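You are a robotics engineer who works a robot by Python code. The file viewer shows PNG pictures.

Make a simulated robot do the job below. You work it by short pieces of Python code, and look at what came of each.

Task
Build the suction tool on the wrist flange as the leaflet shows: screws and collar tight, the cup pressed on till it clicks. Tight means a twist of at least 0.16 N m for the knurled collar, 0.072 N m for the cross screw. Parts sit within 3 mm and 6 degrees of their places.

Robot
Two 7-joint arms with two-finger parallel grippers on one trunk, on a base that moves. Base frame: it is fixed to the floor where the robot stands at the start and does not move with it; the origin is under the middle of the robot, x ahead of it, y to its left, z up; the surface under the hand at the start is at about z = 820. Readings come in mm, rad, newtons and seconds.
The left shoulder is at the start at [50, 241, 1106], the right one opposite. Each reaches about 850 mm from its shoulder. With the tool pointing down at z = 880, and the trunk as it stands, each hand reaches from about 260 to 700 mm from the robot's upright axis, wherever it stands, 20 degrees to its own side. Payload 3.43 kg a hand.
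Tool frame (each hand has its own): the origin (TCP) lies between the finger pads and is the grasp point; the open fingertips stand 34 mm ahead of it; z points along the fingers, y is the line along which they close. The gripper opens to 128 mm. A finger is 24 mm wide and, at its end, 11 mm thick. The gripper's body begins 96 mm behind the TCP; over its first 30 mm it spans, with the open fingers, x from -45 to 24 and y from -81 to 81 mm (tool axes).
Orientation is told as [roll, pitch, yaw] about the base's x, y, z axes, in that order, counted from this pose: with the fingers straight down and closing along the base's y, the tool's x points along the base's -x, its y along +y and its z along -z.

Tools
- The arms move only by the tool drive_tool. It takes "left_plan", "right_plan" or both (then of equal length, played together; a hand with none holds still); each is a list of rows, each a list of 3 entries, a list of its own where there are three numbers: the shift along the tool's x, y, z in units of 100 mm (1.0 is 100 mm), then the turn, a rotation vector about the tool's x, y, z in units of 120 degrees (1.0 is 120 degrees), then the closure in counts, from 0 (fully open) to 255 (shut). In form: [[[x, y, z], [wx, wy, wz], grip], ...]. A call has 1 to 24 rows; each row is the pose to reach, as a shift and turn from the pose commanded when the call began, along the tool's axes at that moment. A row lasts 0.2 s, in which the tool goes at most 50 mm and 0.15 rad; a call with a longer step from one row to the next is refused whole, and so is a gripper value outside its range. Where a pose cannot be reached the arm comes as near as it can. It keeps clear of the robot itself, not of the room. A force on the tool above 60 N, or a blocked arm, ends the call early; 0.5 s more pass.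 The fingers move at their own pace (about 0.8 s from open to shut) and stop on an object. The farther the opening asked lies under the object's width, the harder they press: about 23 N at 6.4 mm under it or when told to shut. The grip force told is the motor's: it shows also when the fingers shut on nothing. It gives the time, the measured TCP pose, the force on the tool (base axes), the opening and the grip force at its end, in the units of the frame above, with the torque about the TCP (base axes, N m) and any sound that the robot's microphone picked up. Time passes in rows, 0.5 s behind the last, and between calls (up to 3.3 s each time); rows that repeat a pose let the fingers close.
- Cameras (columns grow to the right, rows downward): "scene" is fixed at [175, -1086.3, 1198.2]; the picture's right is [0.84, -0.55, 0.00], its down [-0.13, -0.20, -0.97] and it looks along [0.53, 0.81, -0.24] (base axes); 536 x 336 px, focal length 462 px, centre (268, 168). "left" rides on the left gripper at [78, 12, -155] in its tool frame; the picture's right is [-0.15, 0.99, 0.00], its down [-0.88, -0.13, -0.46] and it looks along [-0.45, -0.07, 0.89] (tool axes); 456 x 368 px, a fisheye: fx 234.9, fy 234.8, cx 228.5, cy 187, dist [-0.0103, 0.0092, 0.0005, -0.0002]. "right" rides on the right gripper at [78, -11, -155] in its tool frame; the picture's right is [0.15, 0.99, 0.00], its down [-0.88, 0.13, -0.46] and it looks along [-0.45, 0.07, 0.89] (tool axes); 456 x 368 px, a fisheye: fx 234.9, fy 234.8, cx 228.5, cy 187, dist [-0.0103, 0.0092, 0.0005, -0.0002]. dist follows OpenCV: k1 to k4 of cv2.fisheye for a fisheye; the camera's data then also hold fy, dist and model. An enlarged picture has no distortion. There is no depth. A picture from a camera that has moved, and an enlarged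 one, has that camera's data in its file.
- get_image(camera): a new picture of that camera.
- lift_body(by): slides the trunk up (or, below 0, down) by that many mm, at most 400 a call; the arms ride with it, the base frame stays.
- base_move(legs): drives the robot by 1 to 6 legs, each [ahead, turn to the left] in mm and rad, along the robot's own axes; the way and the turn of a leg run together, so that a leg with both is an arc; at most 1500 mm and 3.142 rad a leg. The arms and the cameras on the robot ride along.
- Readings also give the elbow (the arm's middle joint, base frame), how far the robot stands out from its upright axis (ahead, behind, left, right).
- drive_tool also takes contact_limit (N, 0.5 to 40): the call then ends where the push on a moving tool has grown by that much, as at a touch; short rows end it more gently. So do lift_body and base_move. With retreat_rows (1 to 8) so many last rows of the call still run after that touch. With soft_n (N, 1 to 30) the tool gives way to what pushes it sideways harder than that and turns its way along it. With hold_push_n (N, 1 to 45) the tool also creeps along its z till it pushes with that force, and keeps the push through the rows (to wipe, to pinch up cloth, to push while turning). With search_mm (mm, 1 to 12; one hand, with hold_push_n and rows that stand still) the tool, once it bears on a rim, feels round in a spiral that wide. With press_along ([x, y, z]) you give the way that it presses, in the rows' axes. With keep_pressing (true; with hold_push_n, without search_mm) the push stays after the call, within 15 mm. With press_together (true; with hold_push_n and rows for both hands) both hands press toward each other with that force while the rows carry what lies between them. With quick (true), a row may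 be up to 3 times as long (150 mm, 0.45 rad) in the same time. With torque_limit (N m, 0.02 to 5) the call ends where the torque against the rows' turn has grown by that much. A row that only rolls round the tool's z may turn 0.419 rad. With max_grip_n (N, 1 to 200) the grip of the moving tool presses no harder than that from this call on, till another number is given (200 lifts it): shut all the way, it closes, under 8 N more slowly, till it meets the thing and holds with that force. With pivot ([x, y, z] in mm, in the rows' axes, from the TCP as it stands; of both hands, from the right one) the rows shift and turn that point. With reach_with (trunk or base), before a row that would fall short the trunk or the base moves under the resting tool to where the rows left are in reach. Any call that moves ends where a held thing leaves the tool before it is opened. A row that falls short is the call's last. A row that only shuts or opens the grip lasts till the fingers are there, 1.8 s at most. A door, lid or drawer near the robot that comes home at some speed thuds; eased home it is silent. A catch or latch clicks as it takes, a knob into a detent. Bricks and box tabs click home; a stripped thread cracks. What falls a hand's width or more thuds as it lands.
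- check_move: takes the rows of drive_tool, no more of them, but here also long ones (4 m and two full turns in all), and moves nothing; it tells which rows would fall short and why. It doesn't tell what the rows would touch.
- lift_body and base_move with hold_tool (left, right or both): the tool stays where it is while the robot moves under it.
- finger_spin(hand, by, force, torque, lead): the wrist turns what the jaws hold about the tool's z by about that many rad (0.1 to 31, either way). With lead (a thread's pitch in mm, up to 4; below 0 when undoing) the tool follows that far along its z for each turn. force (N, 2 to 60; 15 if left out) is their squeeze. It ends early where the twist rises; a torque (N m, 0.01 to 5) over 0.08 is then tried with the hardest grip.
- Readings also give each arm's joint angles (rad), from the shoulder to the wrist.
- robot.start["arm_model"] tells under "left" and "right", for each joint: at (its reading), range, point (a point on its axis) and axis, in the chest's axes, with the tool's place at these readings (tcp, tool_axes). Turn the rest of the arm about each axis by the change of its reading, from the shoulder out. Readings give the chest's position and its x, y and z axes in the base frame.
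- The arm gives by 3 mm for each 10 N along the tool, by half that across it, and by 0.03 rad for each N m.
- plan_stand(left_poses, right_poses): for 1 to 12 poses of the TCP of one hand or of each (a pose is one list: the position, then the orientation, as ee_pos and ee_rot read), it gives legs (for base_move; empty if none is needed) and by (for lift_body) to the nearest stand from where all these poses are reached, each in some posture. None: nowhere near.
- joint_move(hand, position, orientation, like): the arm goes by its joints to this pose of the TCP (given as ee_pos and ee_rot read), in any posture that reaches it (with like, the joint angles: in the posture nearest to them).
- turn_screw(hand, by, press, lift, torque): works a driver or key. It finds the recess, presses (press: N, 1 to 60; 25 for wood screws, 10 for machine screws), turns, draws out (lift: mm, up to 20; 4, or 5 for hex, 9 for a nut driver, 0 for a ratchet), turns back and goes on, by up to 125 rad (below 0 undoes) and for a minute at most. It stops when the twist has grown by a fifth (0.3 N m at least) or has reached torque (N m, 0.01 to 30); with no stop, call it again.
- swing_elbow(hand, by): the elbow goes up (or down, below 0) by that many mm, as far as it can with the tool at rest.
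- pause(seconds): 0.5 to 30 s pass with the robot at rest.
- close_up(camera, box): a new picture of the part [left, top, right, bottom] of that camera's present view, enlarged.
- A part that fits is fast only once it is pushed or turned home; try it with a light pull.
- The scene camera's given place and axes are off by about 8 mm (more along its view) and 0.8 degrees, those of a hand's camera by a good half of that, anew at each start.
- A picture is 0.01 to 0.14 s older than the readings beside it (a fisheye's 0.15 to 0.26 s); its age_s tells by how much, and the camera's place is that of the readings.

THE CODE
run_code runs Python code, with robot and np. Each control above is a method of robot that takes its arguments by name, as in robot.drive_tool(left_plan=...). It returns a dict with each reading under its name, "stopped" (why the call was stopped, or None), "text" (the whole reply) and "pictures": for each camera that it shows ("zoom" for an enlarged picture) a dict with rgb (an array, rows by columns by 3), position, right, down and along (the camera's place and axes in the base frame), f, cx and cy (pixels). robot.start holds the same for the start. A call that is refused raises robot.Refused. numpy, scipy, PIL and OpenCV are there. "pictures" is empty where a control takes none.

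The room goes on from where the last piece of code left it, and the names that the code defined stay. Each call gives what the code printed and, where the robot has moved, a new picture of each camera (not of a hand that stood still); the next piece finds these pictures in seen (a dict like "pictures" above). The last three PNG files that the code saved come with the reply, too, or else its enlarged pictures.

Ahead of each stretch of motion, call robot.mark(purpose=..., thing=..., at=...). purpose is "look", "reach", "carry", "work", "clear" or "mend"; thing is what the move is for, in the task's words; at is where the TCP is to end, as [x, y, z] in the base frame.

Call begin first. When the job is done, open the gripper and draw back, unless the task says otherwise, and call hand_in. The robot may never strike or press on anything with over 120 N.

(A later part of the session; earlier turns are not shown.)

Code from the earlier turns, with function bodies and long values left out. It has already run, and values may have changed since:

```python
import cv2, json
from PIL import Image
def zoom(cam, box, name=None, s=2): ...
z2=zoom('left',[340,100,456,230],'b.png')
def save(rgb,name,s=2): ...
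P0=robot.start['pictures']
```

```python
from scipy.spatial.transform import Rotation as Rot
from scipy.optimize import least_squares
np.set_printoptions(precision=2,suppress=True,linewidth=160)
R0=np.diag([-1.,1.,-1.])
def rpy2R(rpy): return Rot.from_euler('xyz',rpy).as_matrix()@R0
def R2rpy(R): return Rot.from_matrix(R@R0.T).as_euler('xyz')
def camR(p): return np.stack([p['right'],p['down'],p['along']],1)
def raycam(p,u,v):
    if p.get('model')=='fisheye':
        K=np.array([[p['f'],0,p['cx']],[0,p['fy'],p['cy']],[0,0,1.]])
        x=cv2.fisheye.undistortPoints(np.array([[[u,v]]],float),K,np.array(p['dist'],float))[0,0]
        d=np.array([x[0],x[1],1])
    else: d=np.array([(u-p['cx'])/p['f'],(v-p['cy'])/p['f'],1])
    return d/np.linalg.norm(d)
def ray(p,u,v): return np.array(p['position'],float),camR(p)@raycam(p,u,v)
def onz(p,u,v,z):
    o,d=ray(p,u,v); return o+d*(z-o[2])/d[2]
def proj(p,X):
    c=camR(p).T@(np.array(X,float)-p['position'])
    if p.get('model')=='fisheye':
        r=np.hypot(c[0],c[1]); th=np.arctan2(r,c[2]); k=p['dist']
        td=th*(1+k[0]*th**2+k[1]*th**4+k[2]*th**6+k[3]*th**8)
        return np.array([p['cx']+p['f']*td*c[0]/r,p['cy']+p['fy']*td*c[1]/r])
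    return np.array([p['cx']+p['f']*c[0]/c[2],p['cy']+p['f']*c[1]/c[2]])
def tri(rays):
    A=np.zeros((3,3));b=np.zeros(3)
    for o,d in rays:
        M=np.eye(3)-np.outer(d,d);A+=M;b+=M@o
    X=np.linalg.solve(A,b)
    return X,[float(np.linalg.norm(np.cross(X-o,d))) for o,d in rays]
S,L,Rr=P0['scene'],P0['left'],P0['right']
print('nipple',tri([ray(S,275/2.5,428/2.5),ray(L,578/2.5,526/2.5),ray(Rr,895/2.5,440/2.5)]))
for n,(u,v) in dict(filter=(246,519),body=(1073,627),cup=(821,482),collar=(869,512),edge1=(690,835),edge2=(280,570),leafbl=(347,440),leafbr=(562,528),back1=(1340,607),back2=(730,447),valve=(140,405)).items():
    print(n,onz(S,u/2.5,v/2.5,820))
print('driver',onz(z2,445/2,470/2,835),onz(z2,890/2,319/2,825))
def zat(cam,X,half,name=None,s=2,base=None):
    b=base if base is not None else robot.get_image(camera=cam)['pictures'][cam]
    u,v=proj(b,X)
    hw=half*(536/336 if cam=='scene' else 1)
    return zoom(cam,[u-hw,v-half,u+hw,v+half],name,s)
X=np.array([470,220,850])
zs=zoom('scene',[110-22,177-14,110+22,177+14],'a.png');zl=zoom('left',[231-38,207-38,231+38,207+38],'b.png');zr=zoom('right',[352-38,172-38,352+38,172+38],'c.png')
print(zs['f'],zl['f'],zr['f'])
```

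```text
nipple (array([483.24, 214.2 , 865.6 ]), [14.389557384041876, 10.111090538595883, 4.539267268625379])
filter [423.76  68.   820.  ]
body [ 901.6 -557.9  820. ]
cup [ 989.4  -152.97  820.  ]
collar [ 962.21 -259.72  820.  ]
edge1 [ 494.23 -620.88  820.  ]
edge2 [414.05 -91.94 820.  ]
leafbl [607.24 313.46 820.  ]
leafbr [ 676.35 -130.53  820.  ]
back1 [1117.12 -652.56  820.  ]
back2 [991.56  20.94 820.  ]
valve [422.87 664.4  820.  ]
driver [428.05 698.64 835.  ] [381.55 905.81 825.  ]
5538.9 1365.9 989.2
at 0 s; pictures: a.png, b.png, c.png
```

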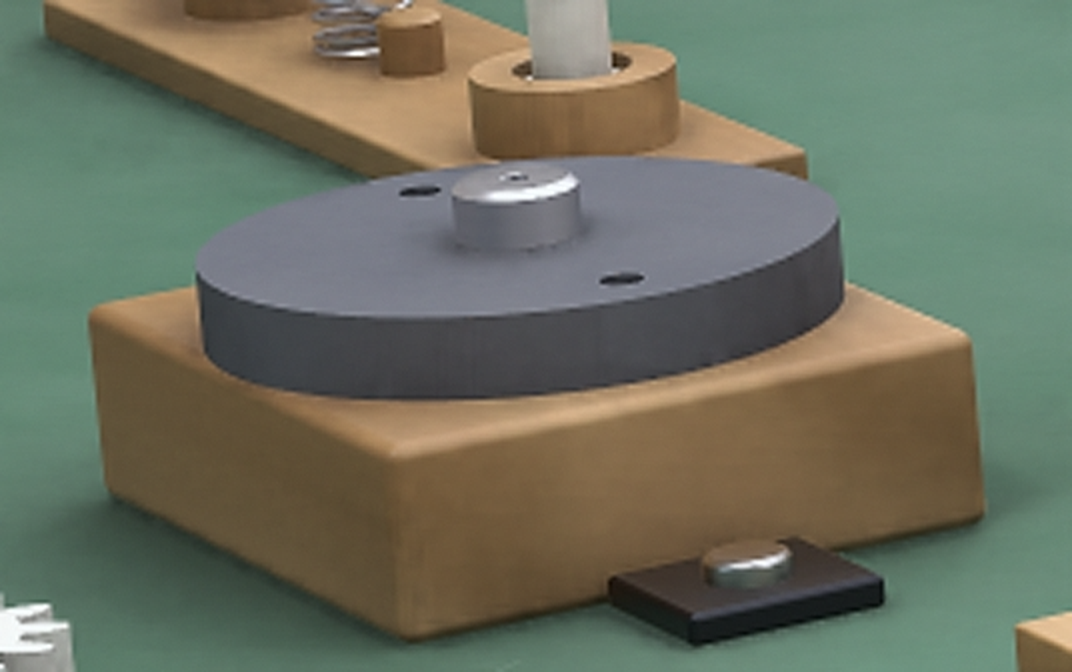

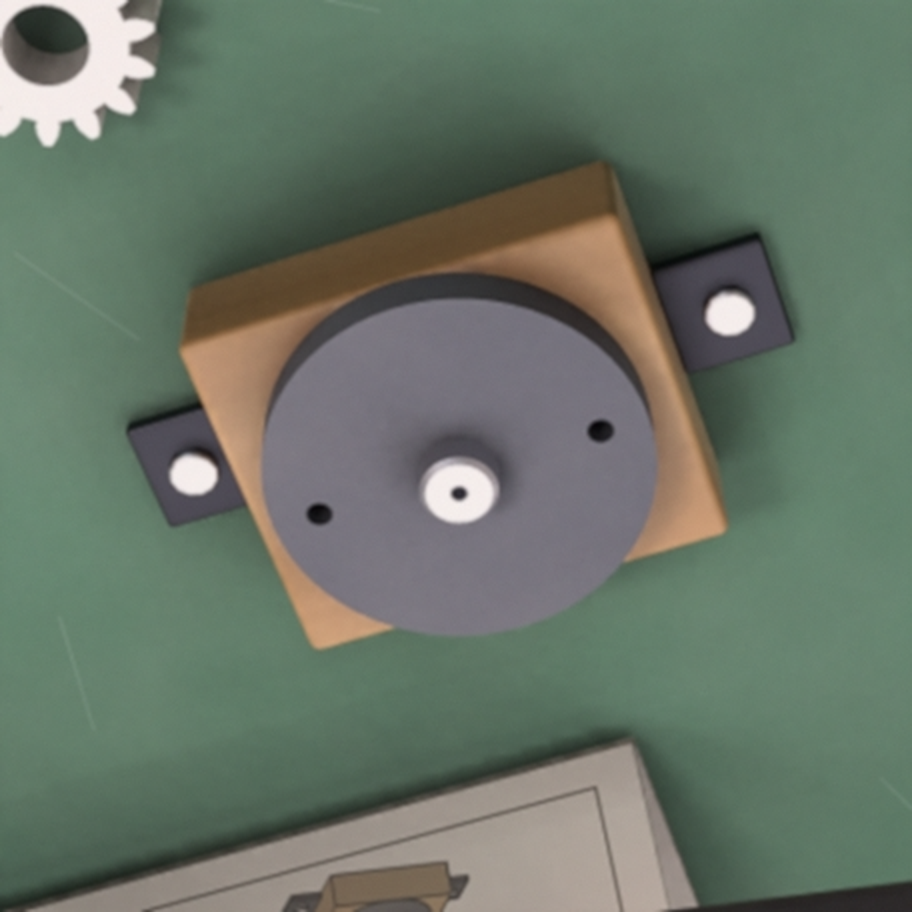

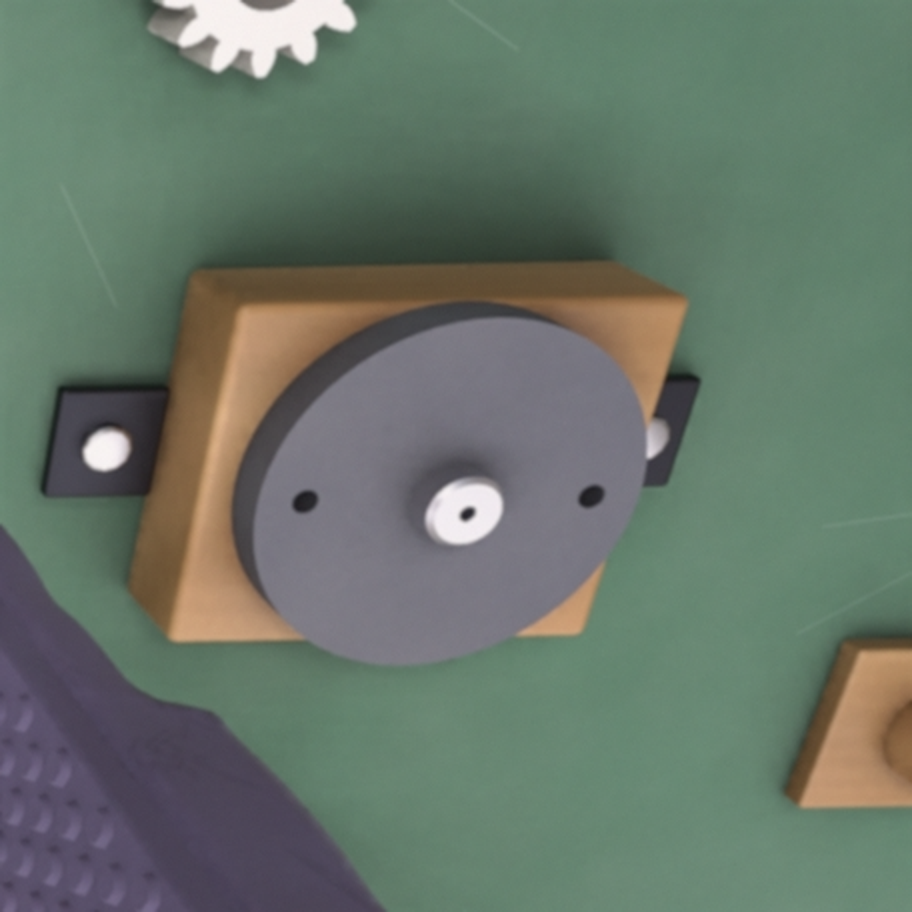

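```python
Z={}
Z['s_fl'],Z['l_fl'],Z['r_fl']=zs,zl,zr
Z['s_st']=zoom('scene',[106-22,158-14,106+22,158+14],'a.png');Z['l_st']=zoom('left',[305-38,205-38,305+38,205+38],'b.png');Z['r_st']=zoom('right',[410-30,192-30,410+30,192+30],'c.png')
```

```text
at 0 s; pictures: a.png, b.png, c.png
```

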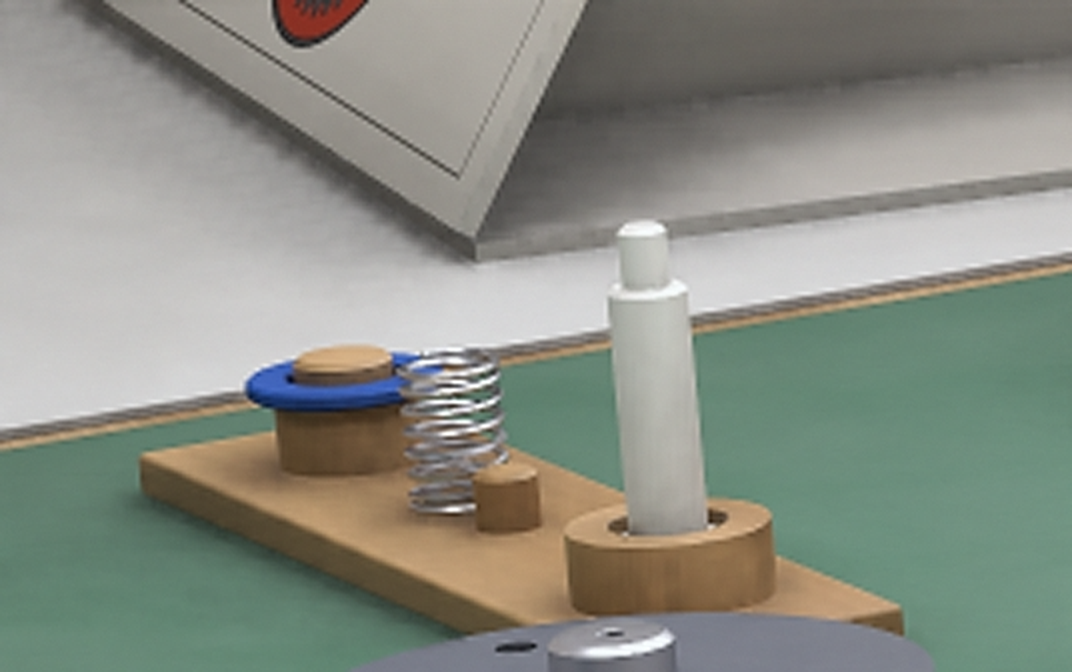

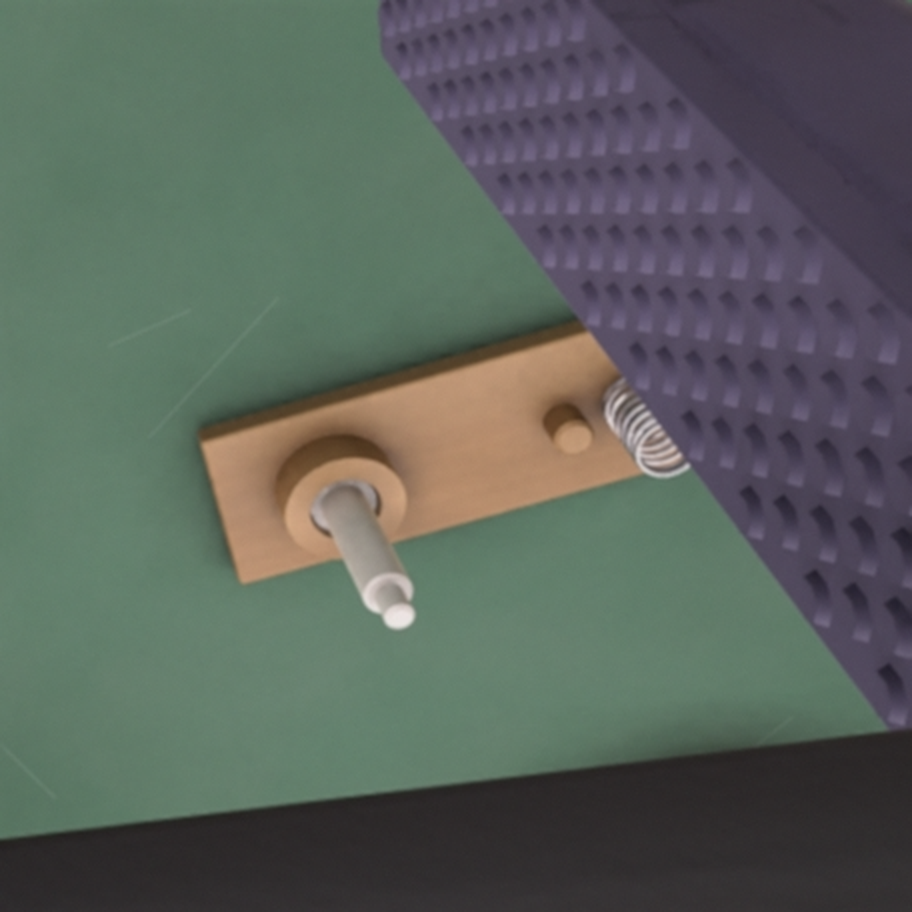

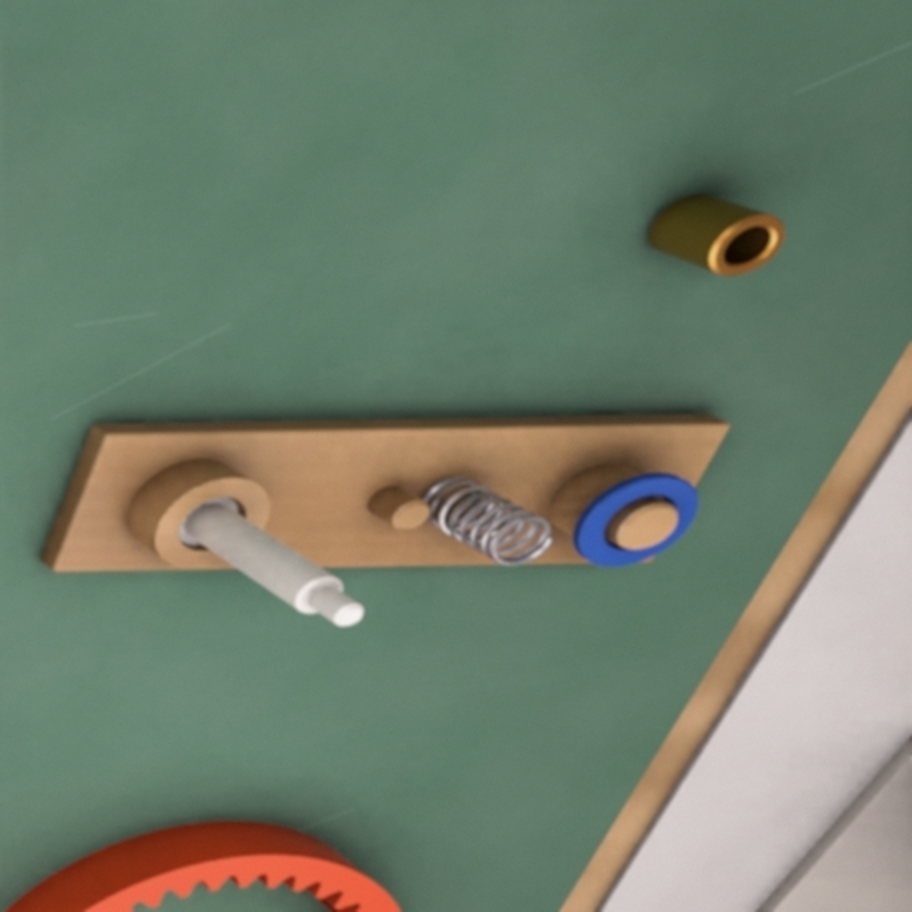

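```python
Z['s_sc']=zoom('scene',[140-22,193-14,140+22,193+14],'a.png');Z['l_sc']=zoom('left',[175-38,205-38,175+38,205+38],'b.png');Z['r_sc']=zoom('right',[268-45,143-45,268+45,143+45],'c.png')
```

```text
at 0 s; pictures: a.png, b.png, c.png
```

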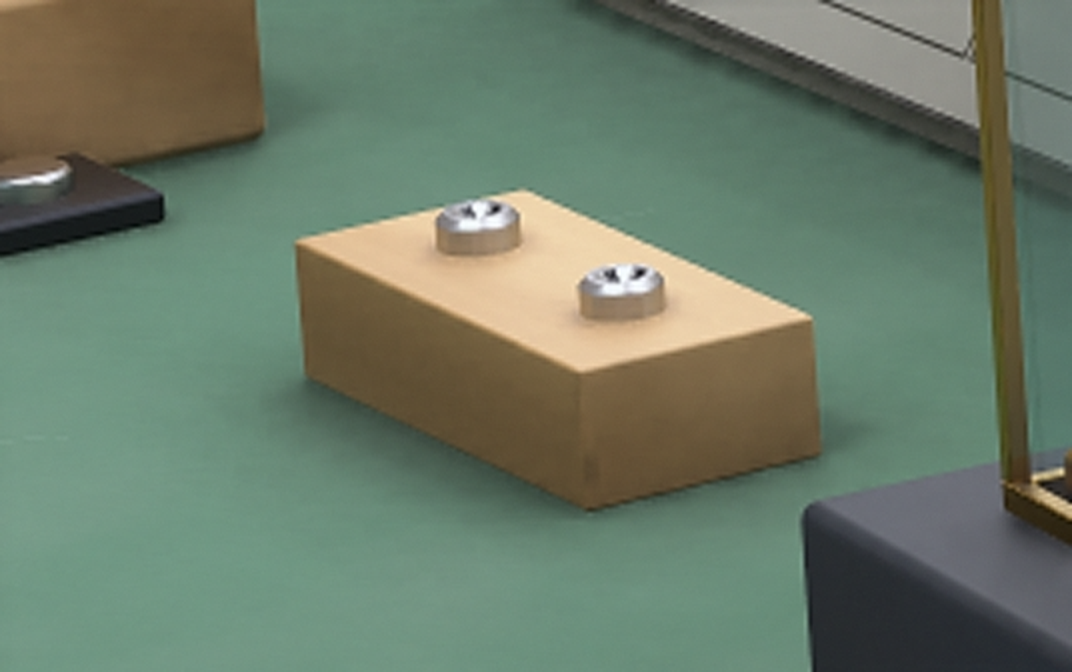

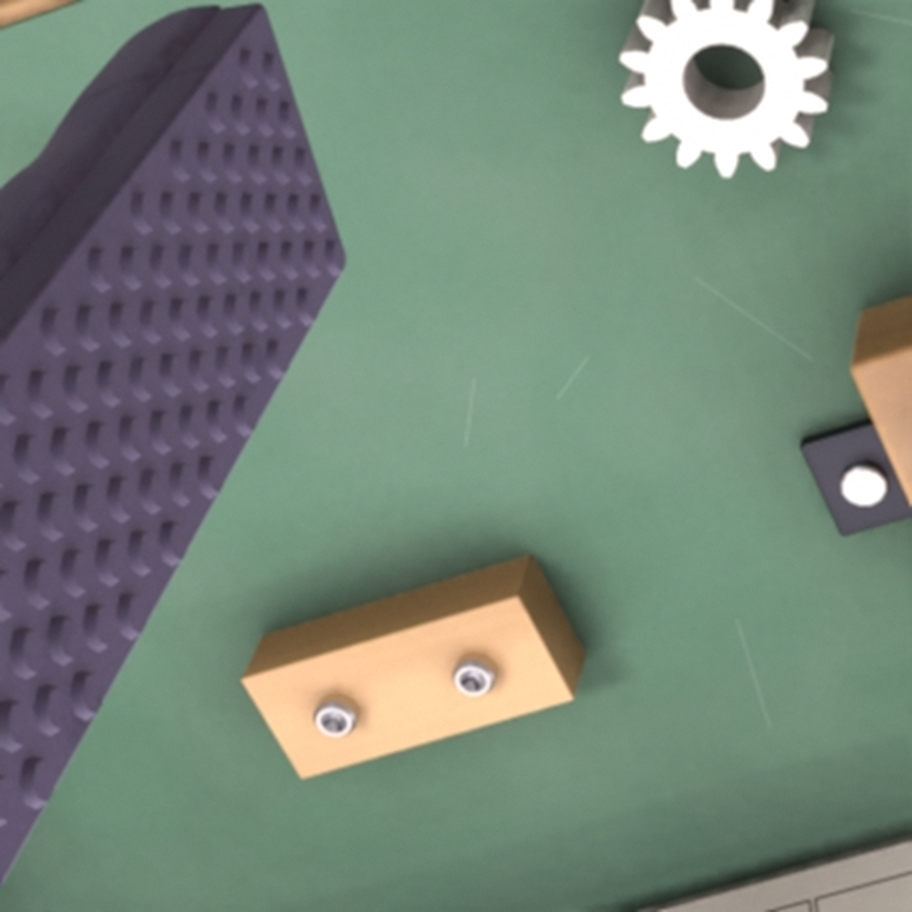

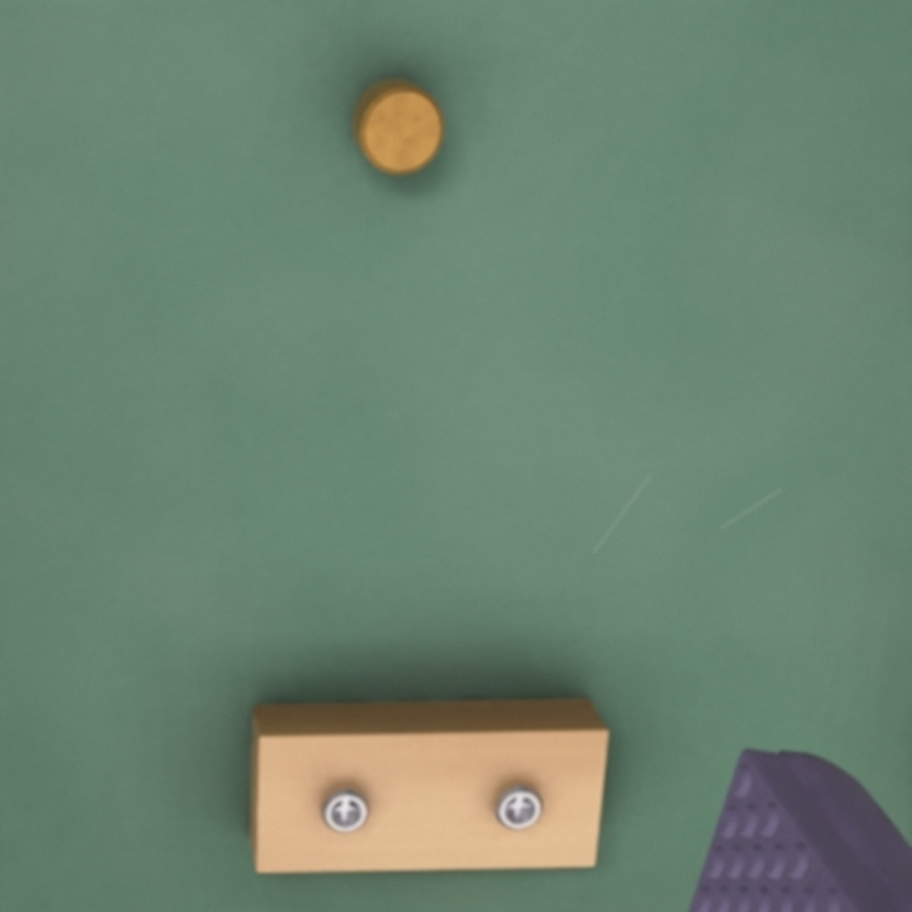

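```python
Z['s_bo']=zoom('scene',[429-35,240-22,429+35,240+22],'a.png');Z['s_cc']=zoom('scene',[339-26,195-16,339+26,195+16],'b.png');Z['s_fi']=zoom('scene',[90-24,198-15,90+24,198+15],'c.png')
```

```text
at 0 s; pictures: a.png, b.png, c.png
```

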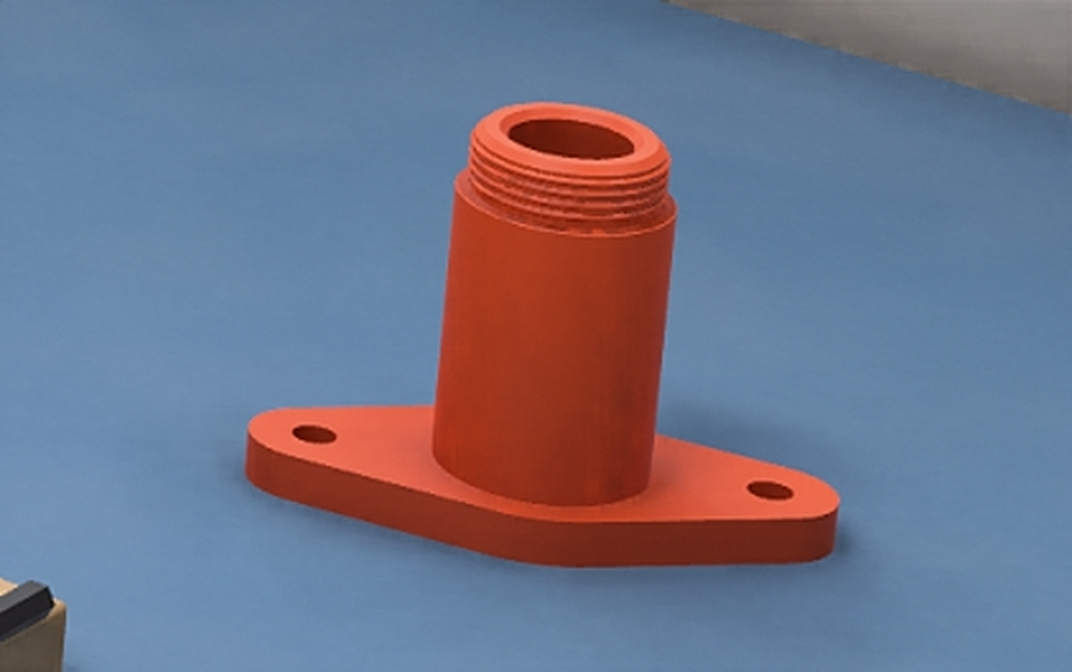

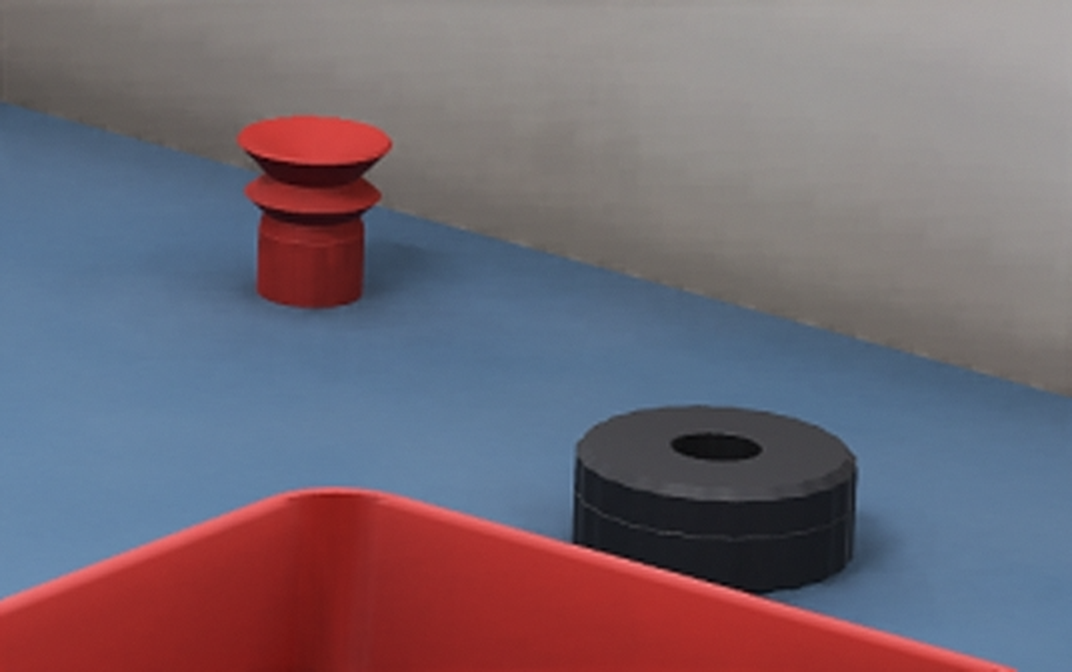

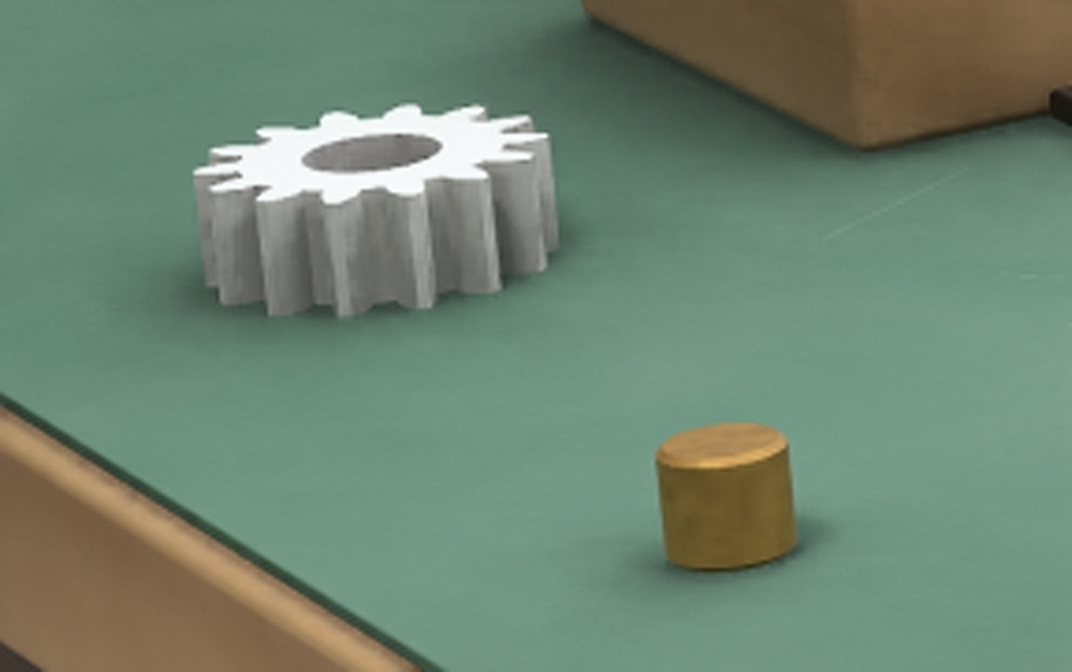

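```python
Z['l_f1']=zoom('left',[152-30,182-30,152+30,182+30]);Z['l_f2']=zoom('left',[310-30,160-30,310+30,160+30])
Z['r_f1']=zoom('right',[145-30,162-30,145+30,162+30]);Z['r_f2']=zoom('right',[304-30,186-30,304+30,186+30])
save(np.hstack([Z['l_f1']['rgb'],Z['l_f2']['rgb']]),'a.png',2)
save(np.hstack([Z['r_f1']['rgb'],Z['r_f2']['rgb']]),'b.png',2)
for k in Z: print(k,Z[k]['position'],Z[k]['f'],Z[k]['cx'],Z[k]['cy'])
r=robot.get_image(camera='left'); print(r['text']); print(r.keys())
```

```text
s_fl [  175.  -1086.3  1198.2] 5538.9 2164.0 60.0
l_fl [ 209.8  249.7 1274.2] 1365.9 212.7 106.6
r_fl [ 361.2  -37.8 1206.2] 989.2 -378.0 306.5
s_st [  175.  -1086.3  1198.2] 5538.9 2212.0 288.0
l_st [ 209.8  249.7 1274.2] 1207.9 -200.5 123.3
r_st [ 361.2  -37.8 1206.2] 867.5 -655.2 200.9
s_sc [  175.  -1086.3  1198.2] 5538.9 1804.0 -132.0
l_sc [ 209.8  249.7 1274.2] 1289.1 541.3 120.2
r_sc [ 361.2  -37.8 1206.2] 1077.1 27.2 451.0
s_bo [  175.  -1086.3  1198.2] 3524.8 -961.5 -381.8
s_cc [  175.  -1086.3  1198.2] 4757.8 -463.8 -110.3
s_fi [  175.  -1086.3  1198.2] 5154.3 2255.7 -167.0
l_f1 [ 209.8  249.7 1274.2] 1562.6 769.3 264.5
l_f2 [ 209.8  249.7 1274.2] 1500.0 -334.3 419.3
r_f1 [ 361.2  -37.8 1206.2] 1494.6 802.7 405.0
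r_f2 [ 361.2  -37.8 1206.2] 1574.5 -309.1 235.2
taken
dict_keys(['stopped', 'text', 'taken', 'pictures'])
at 0 s; pictures: a.png, b.png
```

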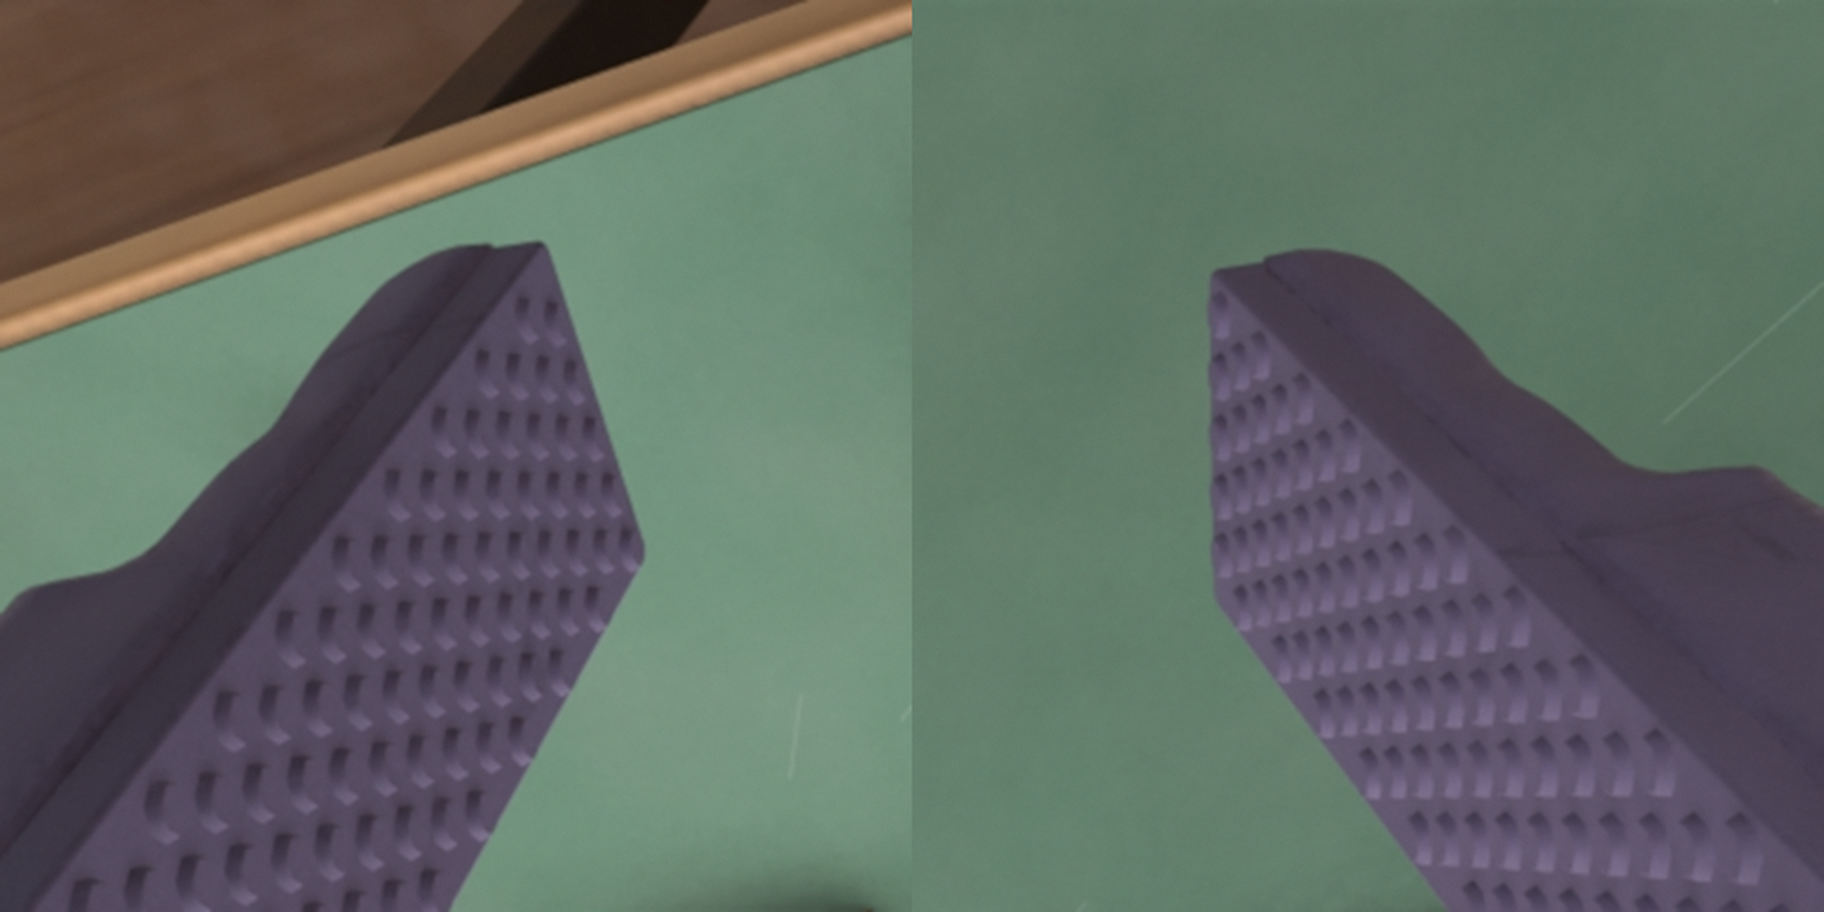

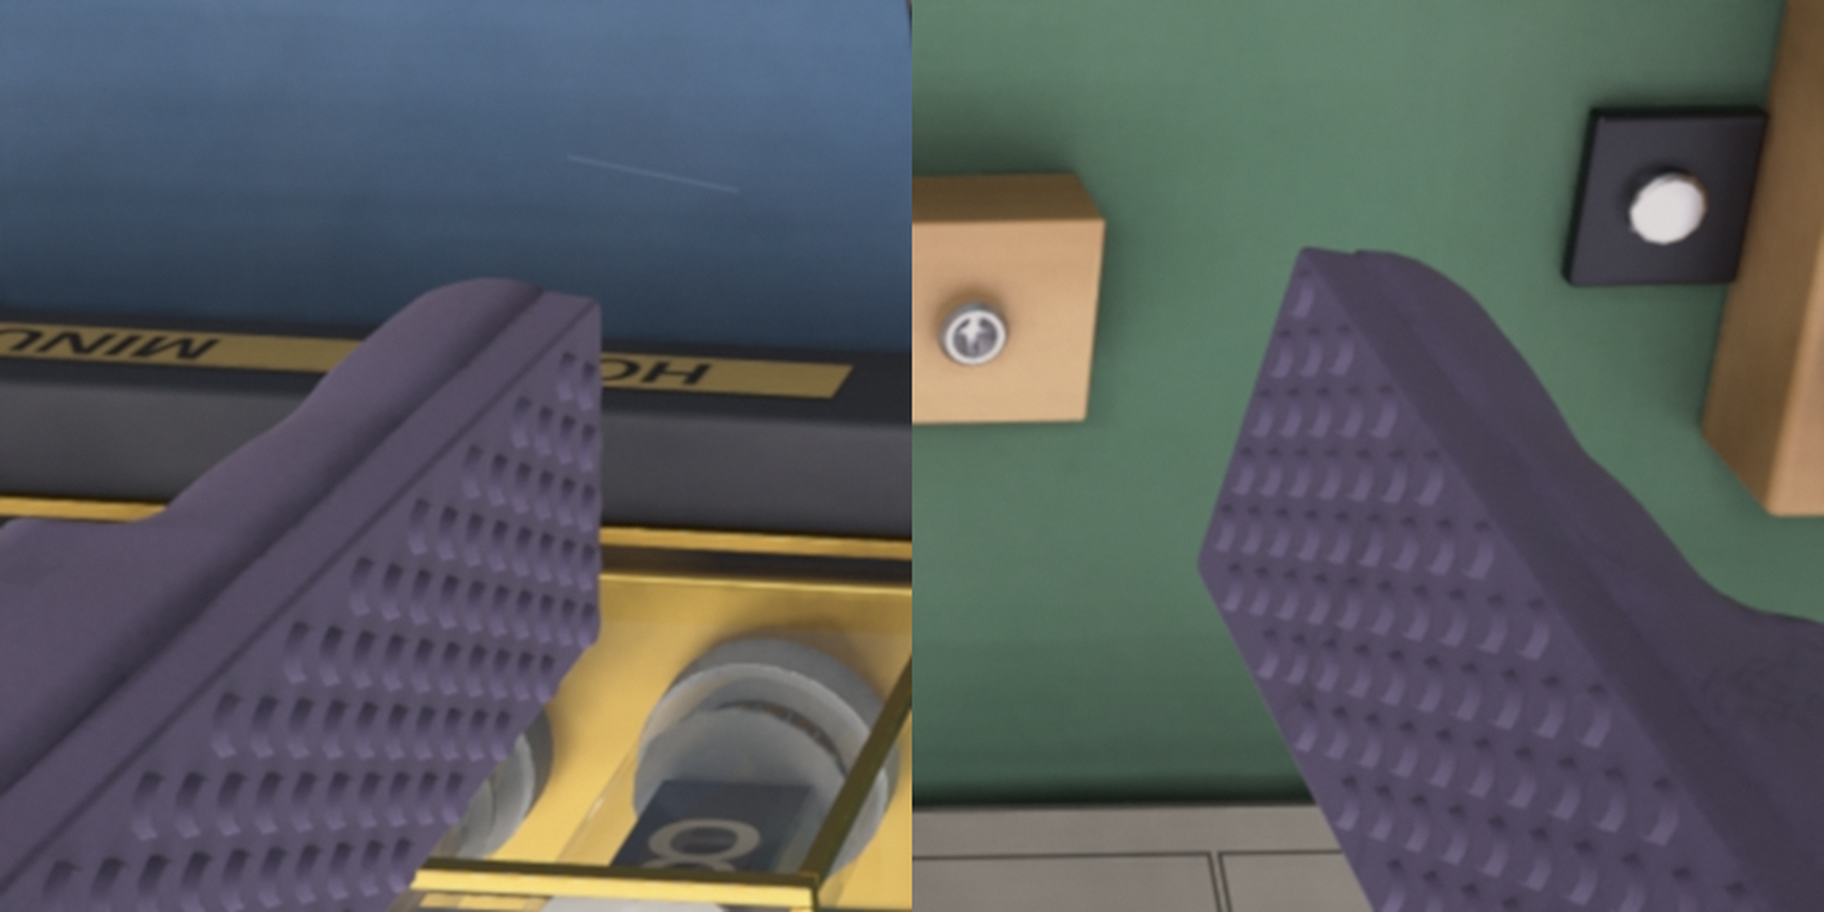

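```python
# nominal camera-in-tool
TC={}
for h,sg in (('left',1),('right',-1)):
    a=0.147*sg; t=np.arcsin(0.456)
    right=np.array([-np.sin(a),np.cos(a),0]); fw=np.array([-np.cos(a),-np.sin(a),0])
    along=fw*np.sin(t)+np.array([0,0,np.cos(t)]); down=np.cross(along,right)
    TC[h]=(np.stack([right,down,along],1),np.array([77.9,11.5*sg,-155.0]))
    print(h,np.round(R0.T@camR(P0[h])-TC[h][0],4).tolist())
def toolpose(p,h):
    Rt=camR(p)@TC[h][0].T
    U,_,Vt=np.linalg.svd(Rt); Rt=U@Vt
    return np.array(p['position'])-Rt@TC[h][1],Rt
CAM={'s':'scene','l':'left','r':'right'}
OBS=[];FOBS=[]
def ob(zk,s=2,sig=1.0,**pts):
    for n,(u,v) in pts.items(): OBS.append((zk,n,raycam(Z[zk],u/s,v/s),sig/Z[zk]['f']))
def fob(zk,sx,sy,u,v,w=128,s=2): FOBS.append((zk,sx,sy,w,raycam(Z[zk],u/s,v/s),1.2/Z[zk]['f']))
ob('s_fl',sig=1.5,nip=(514,177),hL=(419,190.5),hR=(621,279),bFR=(396,457),bFL=(89,313),bBR=(971,337),bFR0=(408,641),tabR=(747,553),tRf=(691,624),tRb=(883,581))
ob('l_fl',nip=(459,493),hL=(600.5,430.5),hR=(319.5,513.5),bFR=(181,350),bFL=(616,212),bBR=(314,651),bBL=(728,530),bFR0=(190,289),tabR=(193.5,474),tRf=(128,430),tRb=(172,527))
ob('r_fl',nip=(468,513.5),hL=(592,495.5),hR=(305,501),bFR=(238,305),bFL=(689,297),bBR=(170,642),bBL=(583,634),bFR0=(192,270),tabR=(107,450),tRf=(63,390),tRb=(46,497))
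ob('s_st',sig=1.5,plg=(642,229),peg=(506,473),rpeg=(342,358),sBR=(901,609),sFL=(140,456))
ob('l_st',plg=(398.5,616),peg=(573,436),sFR=(200,442),sBR=(241,584))
ob('r_st',plg=(349,613),peg=(410,514),rpeg=(649,525),sFR=(106,434),sBR=(55,572),sFL=(730,424))
ob('s_sc',sig=1.5,scA=(478,210),scB=(621,275),kFL=(296,244),kFR=(582,373),kBR=(812,319),kBL=(524,190))
ob('l_sc',scA=(473,680),scB=(335,721),kFL=(520,596),kFR=(242,681),kBR=(302,779),kBL=(574,699),gear=(725,82))
ob('r_sc',scA=(519.5,808),scB=(346,811.5),kFL=(609,730),kFR=(259,737),kBR=(257,873),kBL=(596,865),filt=(401,131))
ob('s_fi',sig=1.5,filt=(722,443),gear=(372,152))
fob('l_f1',1,-1,546,240);fob('l_f1',-1,-1,647,560);fob('l_f2',1,1,299,271);fob('l_f2',-1,1,301,597)
fob('r_f1',1,-1,600,299);fob('r_f1',-1,-1,598,640);fob('r_f2',1,1,390,246);fob('r_f2',-1,1,285,567)
COR={c:np.zeros(6) for c in CAM.values()}; PT={}; FING=np.array([11.7,0.3,33.7])
def cpose(p,c,cor=None):
    k=COR[c] if cor is None else cor
    Rc=camR(p); return np.array(p['position'])+Rc@k[:3],Rc@Rot.from_rotvec(k[3:]).as_matrix()
def fix(p,c):
    o,Rc=cpose(p,c); q=dict(p); q.update(position=o,right=Rc[:,0],down=Rc[:,1],along=Rc[:,2]); return q
def F(zk): return fix(Z[zk],CAM[zk[0]])
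ZPRI={}
def BA(verbose=True):
    global FING
    from collections import Counter
    views={}
    for zk,n,d,s in OBS: views.setdefault(n,set()).add(tuple(np.round(Z[zk]['position']/3)))
    names=[n for n in views if len(views[n])>1]; ix={n:i for i,n in enumerate(names)}
    obs=[o for o in OBS if o[1] in ix]
    X0=[]
    for n in names:
        rs=[]
        for zk,m,d,s in obs:
            if m==n:
                o,Rc=cpose(Z[zk],CAM[zk[0]]); rs.append((o,Rc@d))
        X0.append(tri(rs)[0])
    cams=list(CAM.values())
    x0=np.r_[np.concatenate([COR[c] for c in cams]),FING,np.ravel(X0)]
    def res(x):
        cor={c:x[6*i:6*i+6] for i,c in enumerate(cams)}; fg=x[18:21]; X=x[21:].reshape(-1,3); r=[]
        cp={zk:cpose(Z[zk],CAM[zk[0]],cor[CAM[zk[0]]]) for zk in set(o[0] for o in obs)}
        for zk,n,d,s in obs:
            o,Rc=cp[zk]; c=Rc.T@(X[ix[n]]-o); D=np.linalg.norm(c); r.append((c/D-d)/np.hypot(s,0.15/D))
        for zk,sx,sy,w,d,s in FOBS:
            h=CAM[zk[0]]; Rn,tn=TC[h]; o=tn+Rn@cor[h][:3]; Rc=Rn@Rot.from_rotvec(cor[h][3:]).as_matrix()
            c=Rc.T@(np.array([sx*fg[0],sy*(w/2+fg[1]),fg[2]])-o); r.append((c/np.linalg.norm(c)-d)/s)
        for c in cams:
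            k=2 if c=='scene' else 1
            r.append(cor[c]/(np.array([3,3,4,.005,.005,.005])*k))
        r.append((fg-[11.7,0.3,33.7])/[.5,.4,.5])
        for n,(zv,sg) in ZPRI.items():
            if n in ix: r.append([(X[ix[n],2]-zv)/sg])
        return np.concatenate(r)
    so=least_squares(res,x0,x_scale='jac',loss='soft_l1',f_scale=2)
    x=so.x; cov=np.linalg.pinv(so.jac.T@so.jac); sd=np.sqrt(np.diag(cov))
    for i,c in enumerate(cams): COR[c]=x[6*i:6*i+6]
    FING=x[18:21]
    for n in names: PT[n]=x[21+3*ix[n]:24+3*ix[n]]
    if verbose:
        for i,c in enumerate(cams): print(c,COR[c][:3],np.degrees(COR[c][3:]),'sd',sd[6*i:6*i+3],np.degrees(sd[6*i+3:6*i+6]))
        print('fing',FING,'cost',so.cost)
        rr=np.linalg.norm(so.fun[:3*(len(obs)+len(FOBS))].reshape(-1,3),axis=1)
        print('big',[(o[0],o[1],round(e,1)) for o,e in zip(obs+FOBS,rr) if e>2])
        for n in names:
            if verbose is True or n in verbose: print(n,PT[n],sd[21+3*ix[n]:24+3*ix[n]])
BA()
print(np.linalg.norm(PT['hL']-PT['hR']), toolpose(P0['left'],'left')[0],toolpose(P0['right'],'right')[0])
```

```text
left [[-0.0002, -0.0, 0.0001], [-0.0, -0.0003, 0.0001], [-0.0002, 0.0, 0.0]]
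right [[-0.001, -0.0001, 0.0001], [0.0002, -0.0008, -0.0007], [0.0002, 0.0001, 0.0001]]
scene [-3.26  7.08 -5.71] [-0.41 -0.44 -0.07] sd [3.5  4.55 4.95] [0.24 0.14 0.27]
left [ 0.24  2.41 -0.18] [ 0.25 -0.34  0.64] sd [0.65 0.59 1.25] [0.14 0.16 0.07]
right [ 1.9  -3.15  4.72] [-0.03  0.04 -0.55] sd [0.7  0.82 1.22] [0.23 0.18 0.07]
fing [11.74  0.39 33.6 ] cost 16.350443508891438
big []
nip [475.96 213.19 860.73] [1.1  0.79 1.88]
hL [471.12 239.82 853.91] [1.12 0.84 1.93]
hR [480.75 186.62 853.65] [1.1  0.77 1.89]
bFR [449.02 166.05 842.04] [1.04 0.74 1.87]
bFL [433.85 248.21 842.31] [1.07 0.84 1.94]
bBR [518.37 178.51 842.99] [1.23 0.82 1.99]
bFR0 [448.51 166.29 820.26] [1.08 0.78 1.94]
tabR [485.61 160.   826.25] [1.15 0.79 1.98]
tRf [475.9  148.69 822.32] [1.13 0.77 1.97]
tRb [498.94 152.83 822.69] [1.19 0.8  2.01]
bBL [503.43 260.45 843.36] [1.33 0.95 2.16]
plg [519.71 362.81 875.82] [1.42 1.24 2.17]
peg [510.98 412.01 833.89] [1.52 1.54 2.42]
rpeg [501.89 460.96 841.39] [1.58 2.72 2.52]
sBR [543.7  342.32 825.88] [1.53 1.31 2.32]
sFL [478.6  482.39 826.22] [1.56 2.81 2.58]
sFR [504.84 334.9  825.92] [1.56 1.28 2.56]
scA [511.26  72.97 839.1 ] [1.18 0.67 1.98]
scB [516.95  41.57 838.92] [1.19 0.65 2.  ]
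kFL [495.13  86.47 834.59] [1.13 0.69 1.96]
kFR [506.54  23.41 834.67] [1.16 0.63 2.  ]
kBR [533.5   28.42 834.82] [1.25 0.66 2.05]
kBL [522.04  91.23 835.13] [1.22 0.71 2.01]
gear [389.86 153.42 833.34] [0.97 0.75 1.87]
filt [399.52  25.62 831.77] [0.94 0.6  1.91]
54.067023271725894 [ 287.69  238.21 1119.2 ] [ 439.09  -26.41 1051.19]
at 0 s; pictures: none, as the robot has not moved
```

```python
def oz(zk,u,v,z,s=2): return onz(F(zk),u/s,v/s,z)
def vert(zk,u,v,xy,s=2):
    # point of the ray nearest to the vertical line at xy: (sideways offset, z)
    o,d=ray(F(zk),u/s,v/s); dh=d[:2]; t=((np.array(xy[:2])-o[:2])@dh)/(dh@dh); X=o+t*d
    n=np.array([dh[1],-dh[0]])/np.linalg.norm(dh)
    return np.array([(X[:2]-xy[:2])@n,X[2]])
T=819.8
print('nipple',vert('s_fl',453,205,PT['nip']),vert('s_fl',580,200,PT['nip']),'disc',vert('s_fl',196,280,PT['nip']),vert('s_fl',841,215,PT['nip']))
p=PT['rpeg'];print('ring',vert('s_st',246,390,p),vert('s_st',294,363,p),vert('s_st',393,357,p),'ped',vert('s_st',276,420,p),vert('s_st',279,460,p))
print('ring top',[oz('r_st',u,v,838.3) for u,v in [(577,535),(698,503),(660,475),(612,566)]])
sp=oz('s_st',463,500,826);print('spring base',sp,oz('r_st',452,500,826),tri([ray(F('s_st'),451/2,361/2),ray(F('r_st'),521/2,539/2)]))
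print('spring',vert('s_st',402,380,sp),vert('s_st',503,380,sp),vert('s_st',451,361,sp))
p=PT['plg'];print('plunger',[vert('s_st',u,v,p) for u,v in [(616,240),(667,238),(608,295),(688,289),(628,530),(707,527),(564,533),(772,515),(670,590)]])
p=PT['filt'];print('filter',[vert('s_fi',u,v,p) for u,v in [(656,460),(790,443),(665,555),(798,540)]])
p=PT['scB'];print('screw',[vert('s_sc',u,v,p) for u,v in [(578,287),(665,282),(580,310),(666,305)]])
h1,h2=oz('s_bo',314,434,T+5),oz('s_bo',770,490,T+5);print('body holes',h1,h2,np.linalg.norm(h1-h2),np.degrees(np.arctan2(*(h1-h2)[1::-1])));p=(h1+h2)/2
print('body',p,[vert('s_bo',u,v,p) for u,v in [(433,450),(652,473),(455,185),(677,208),(471,135),(671,160),(509,135),(635,148),(571,133),(247,428),(246,468)]])
p=oz('s_cc',310,292,T);print('cup',p,[vert('s_cc',u,v,p) for u,v in [(257,290),(363,294),(259,230),(365,234),(245,190),(382,196),(238,137),(393,143)]])
p=oz('s_cc',714,548,T);print('collar',p,[vert('s_cc',u,v,p) for u,v in [(576,452),(858,465),(672,445),(762,449)]])
Z['s0']=S;Z['l0']=L;Z['r0']=Rr;Z['l_sd']=z2
for n,(u,v) in dict(edge1=(690,830),edge2=(280,570),edge3=(0,397),leafbl=(347,440),leafbr=(562,528),foot=(706,487),back1=(1340,607),back2=(730,447),valve=(140,405),tray1=(822,605),tray2=(908,560),clock1=(507,600),clock2=(586,577),clock3=(381,522),elbow=(682,677)).items():
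    print(n,oz('s0',u,v,T,2.5))
print('driver',oz('l_sd',445,470,835),oz('l_sd',890,319,828))
```

```text
nipple [ -7.18 857.96] [  6.97 857.3 ] disc [-36.17 851.73] [ 36.14 853.07]
ring [-12.76 838.02] [ -6.28 841.27] [  6.54 841.03] ped [ -9.29 833.47] [ -9.41 827.82]
ring top [array([508.23, 449.91, 838.3 ]), array([495.49, 472.73, 838.3 ]), array([489.89, 458.61, 838.3 ]), array([514.99, 464.06, 838.3 ])]
spring base [509.92 433.29 826.  ] [508.83 429.31 826.  ] (array([508.25, 426.56, 846.75]), [0.3646875173201387, 0.3725528022386629])
spring [ -6.35 843.36] [  6.53 842.28] [  0.11 845.47]
plunger [array([ -3.3 , 874.71]), array([  3.01, 874.5 ]), array([ -4.88, 867.47]), array([  5.05, 867.51]), array([ -5.  , 835.83]), array([  4.84, 835.4 ]), array([-12.94, 836.11]), array([ 13.06, 836.37]), array([ -0.45, 827.29])]
filter [array([ -6.85, 830.72]), array([  6.89, 830.97]), array([ -6.89, 819.85]), array([  6.76, 819.83])]
screw [array([ -4.49, 838.11]), array([  4.56, 837.91]), array([ -4.46, 835.52]), array([  4.49, 835.32])]
body holes [ 850.97 -552.99  824.8 ] [ 884.87 -594.9   824.8 ] 53.90150076038165 128.9651800917692
body [ 867.92 -573.95  824.8 ] [array([-12.67, 824.46]), array([ 13.14, 825.46]), array([-12.87, 859.98]), array([ 13.03, 860.66]), array([-11.53, 866.78]), array([ 11.81, 866.78]), array([ -7.11, 867.37]), array([  7.56, 867.72]), array([  0.04, 868.61]), array([-35.02, 824.44]), array([-34.74, 819.01])]
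cup [ 943.26 -187.14  819.8 ] [array([ -6.83, 819.8 ]), array([  6.82, 819.83]), array([ -6.82, 827.95]), array([  6.81, 827.96]), array([ -8.78, 833.29]), array([  8.82, 833.19]), array([ -9.89, 840.41]), array([  9.98, 840.39])]
collar [ 918.01 -291.59  819.8 ] [array([-16.73, 830.96]), array([ 16.41, 831.29]), array([ -5.47, 832.43]), array([  5.1 , 832.55])]
edge1 [ 477.15 -632.35  819.8 ]
edge2 [ 390.88 -127.17  819.8 ]
edge3 [234.21 746.11 819.8 ]
leafbl [571.8  256.27 819.8 ]
leafbr [ 644.2 -164.9  819.8]
foot [ 831.24 -134.56  819.8 ]
back1 [1076.43 -665.23  819.8 ]
back2 [943.28 -22.32 819.8 ]
valve [391.29 587.39 819.8 ]
tray1 [ 733.96 -438.42  819.8 ]
tray2 [ 860.98 -404.25  819.8 ]
clock1 [ 527.3 -292.5  819.8]
clock2 [ 604.3  -284.47  819.8 ]
clock3 [505.69 -54.72 819.8 ]
elbow [ 572.16 -480.66  819.8 ]
driver [434.2  696.57 835.  ] [389.15 900.63 828.  ]
at 0 s; pictures: none, as the robot has not moved
```

```python
Z['l_sd2']=zoom('left',[408,125,456,180],'a.png');Z['s_sd']=zoom('scene',[55-24,148-15,55+24,148+15],'b.png');zz=zoom('scene',[0,0,200,150],'c.png')
```

```text
at 0 s; pictures: a.png, b.png, c.png
```

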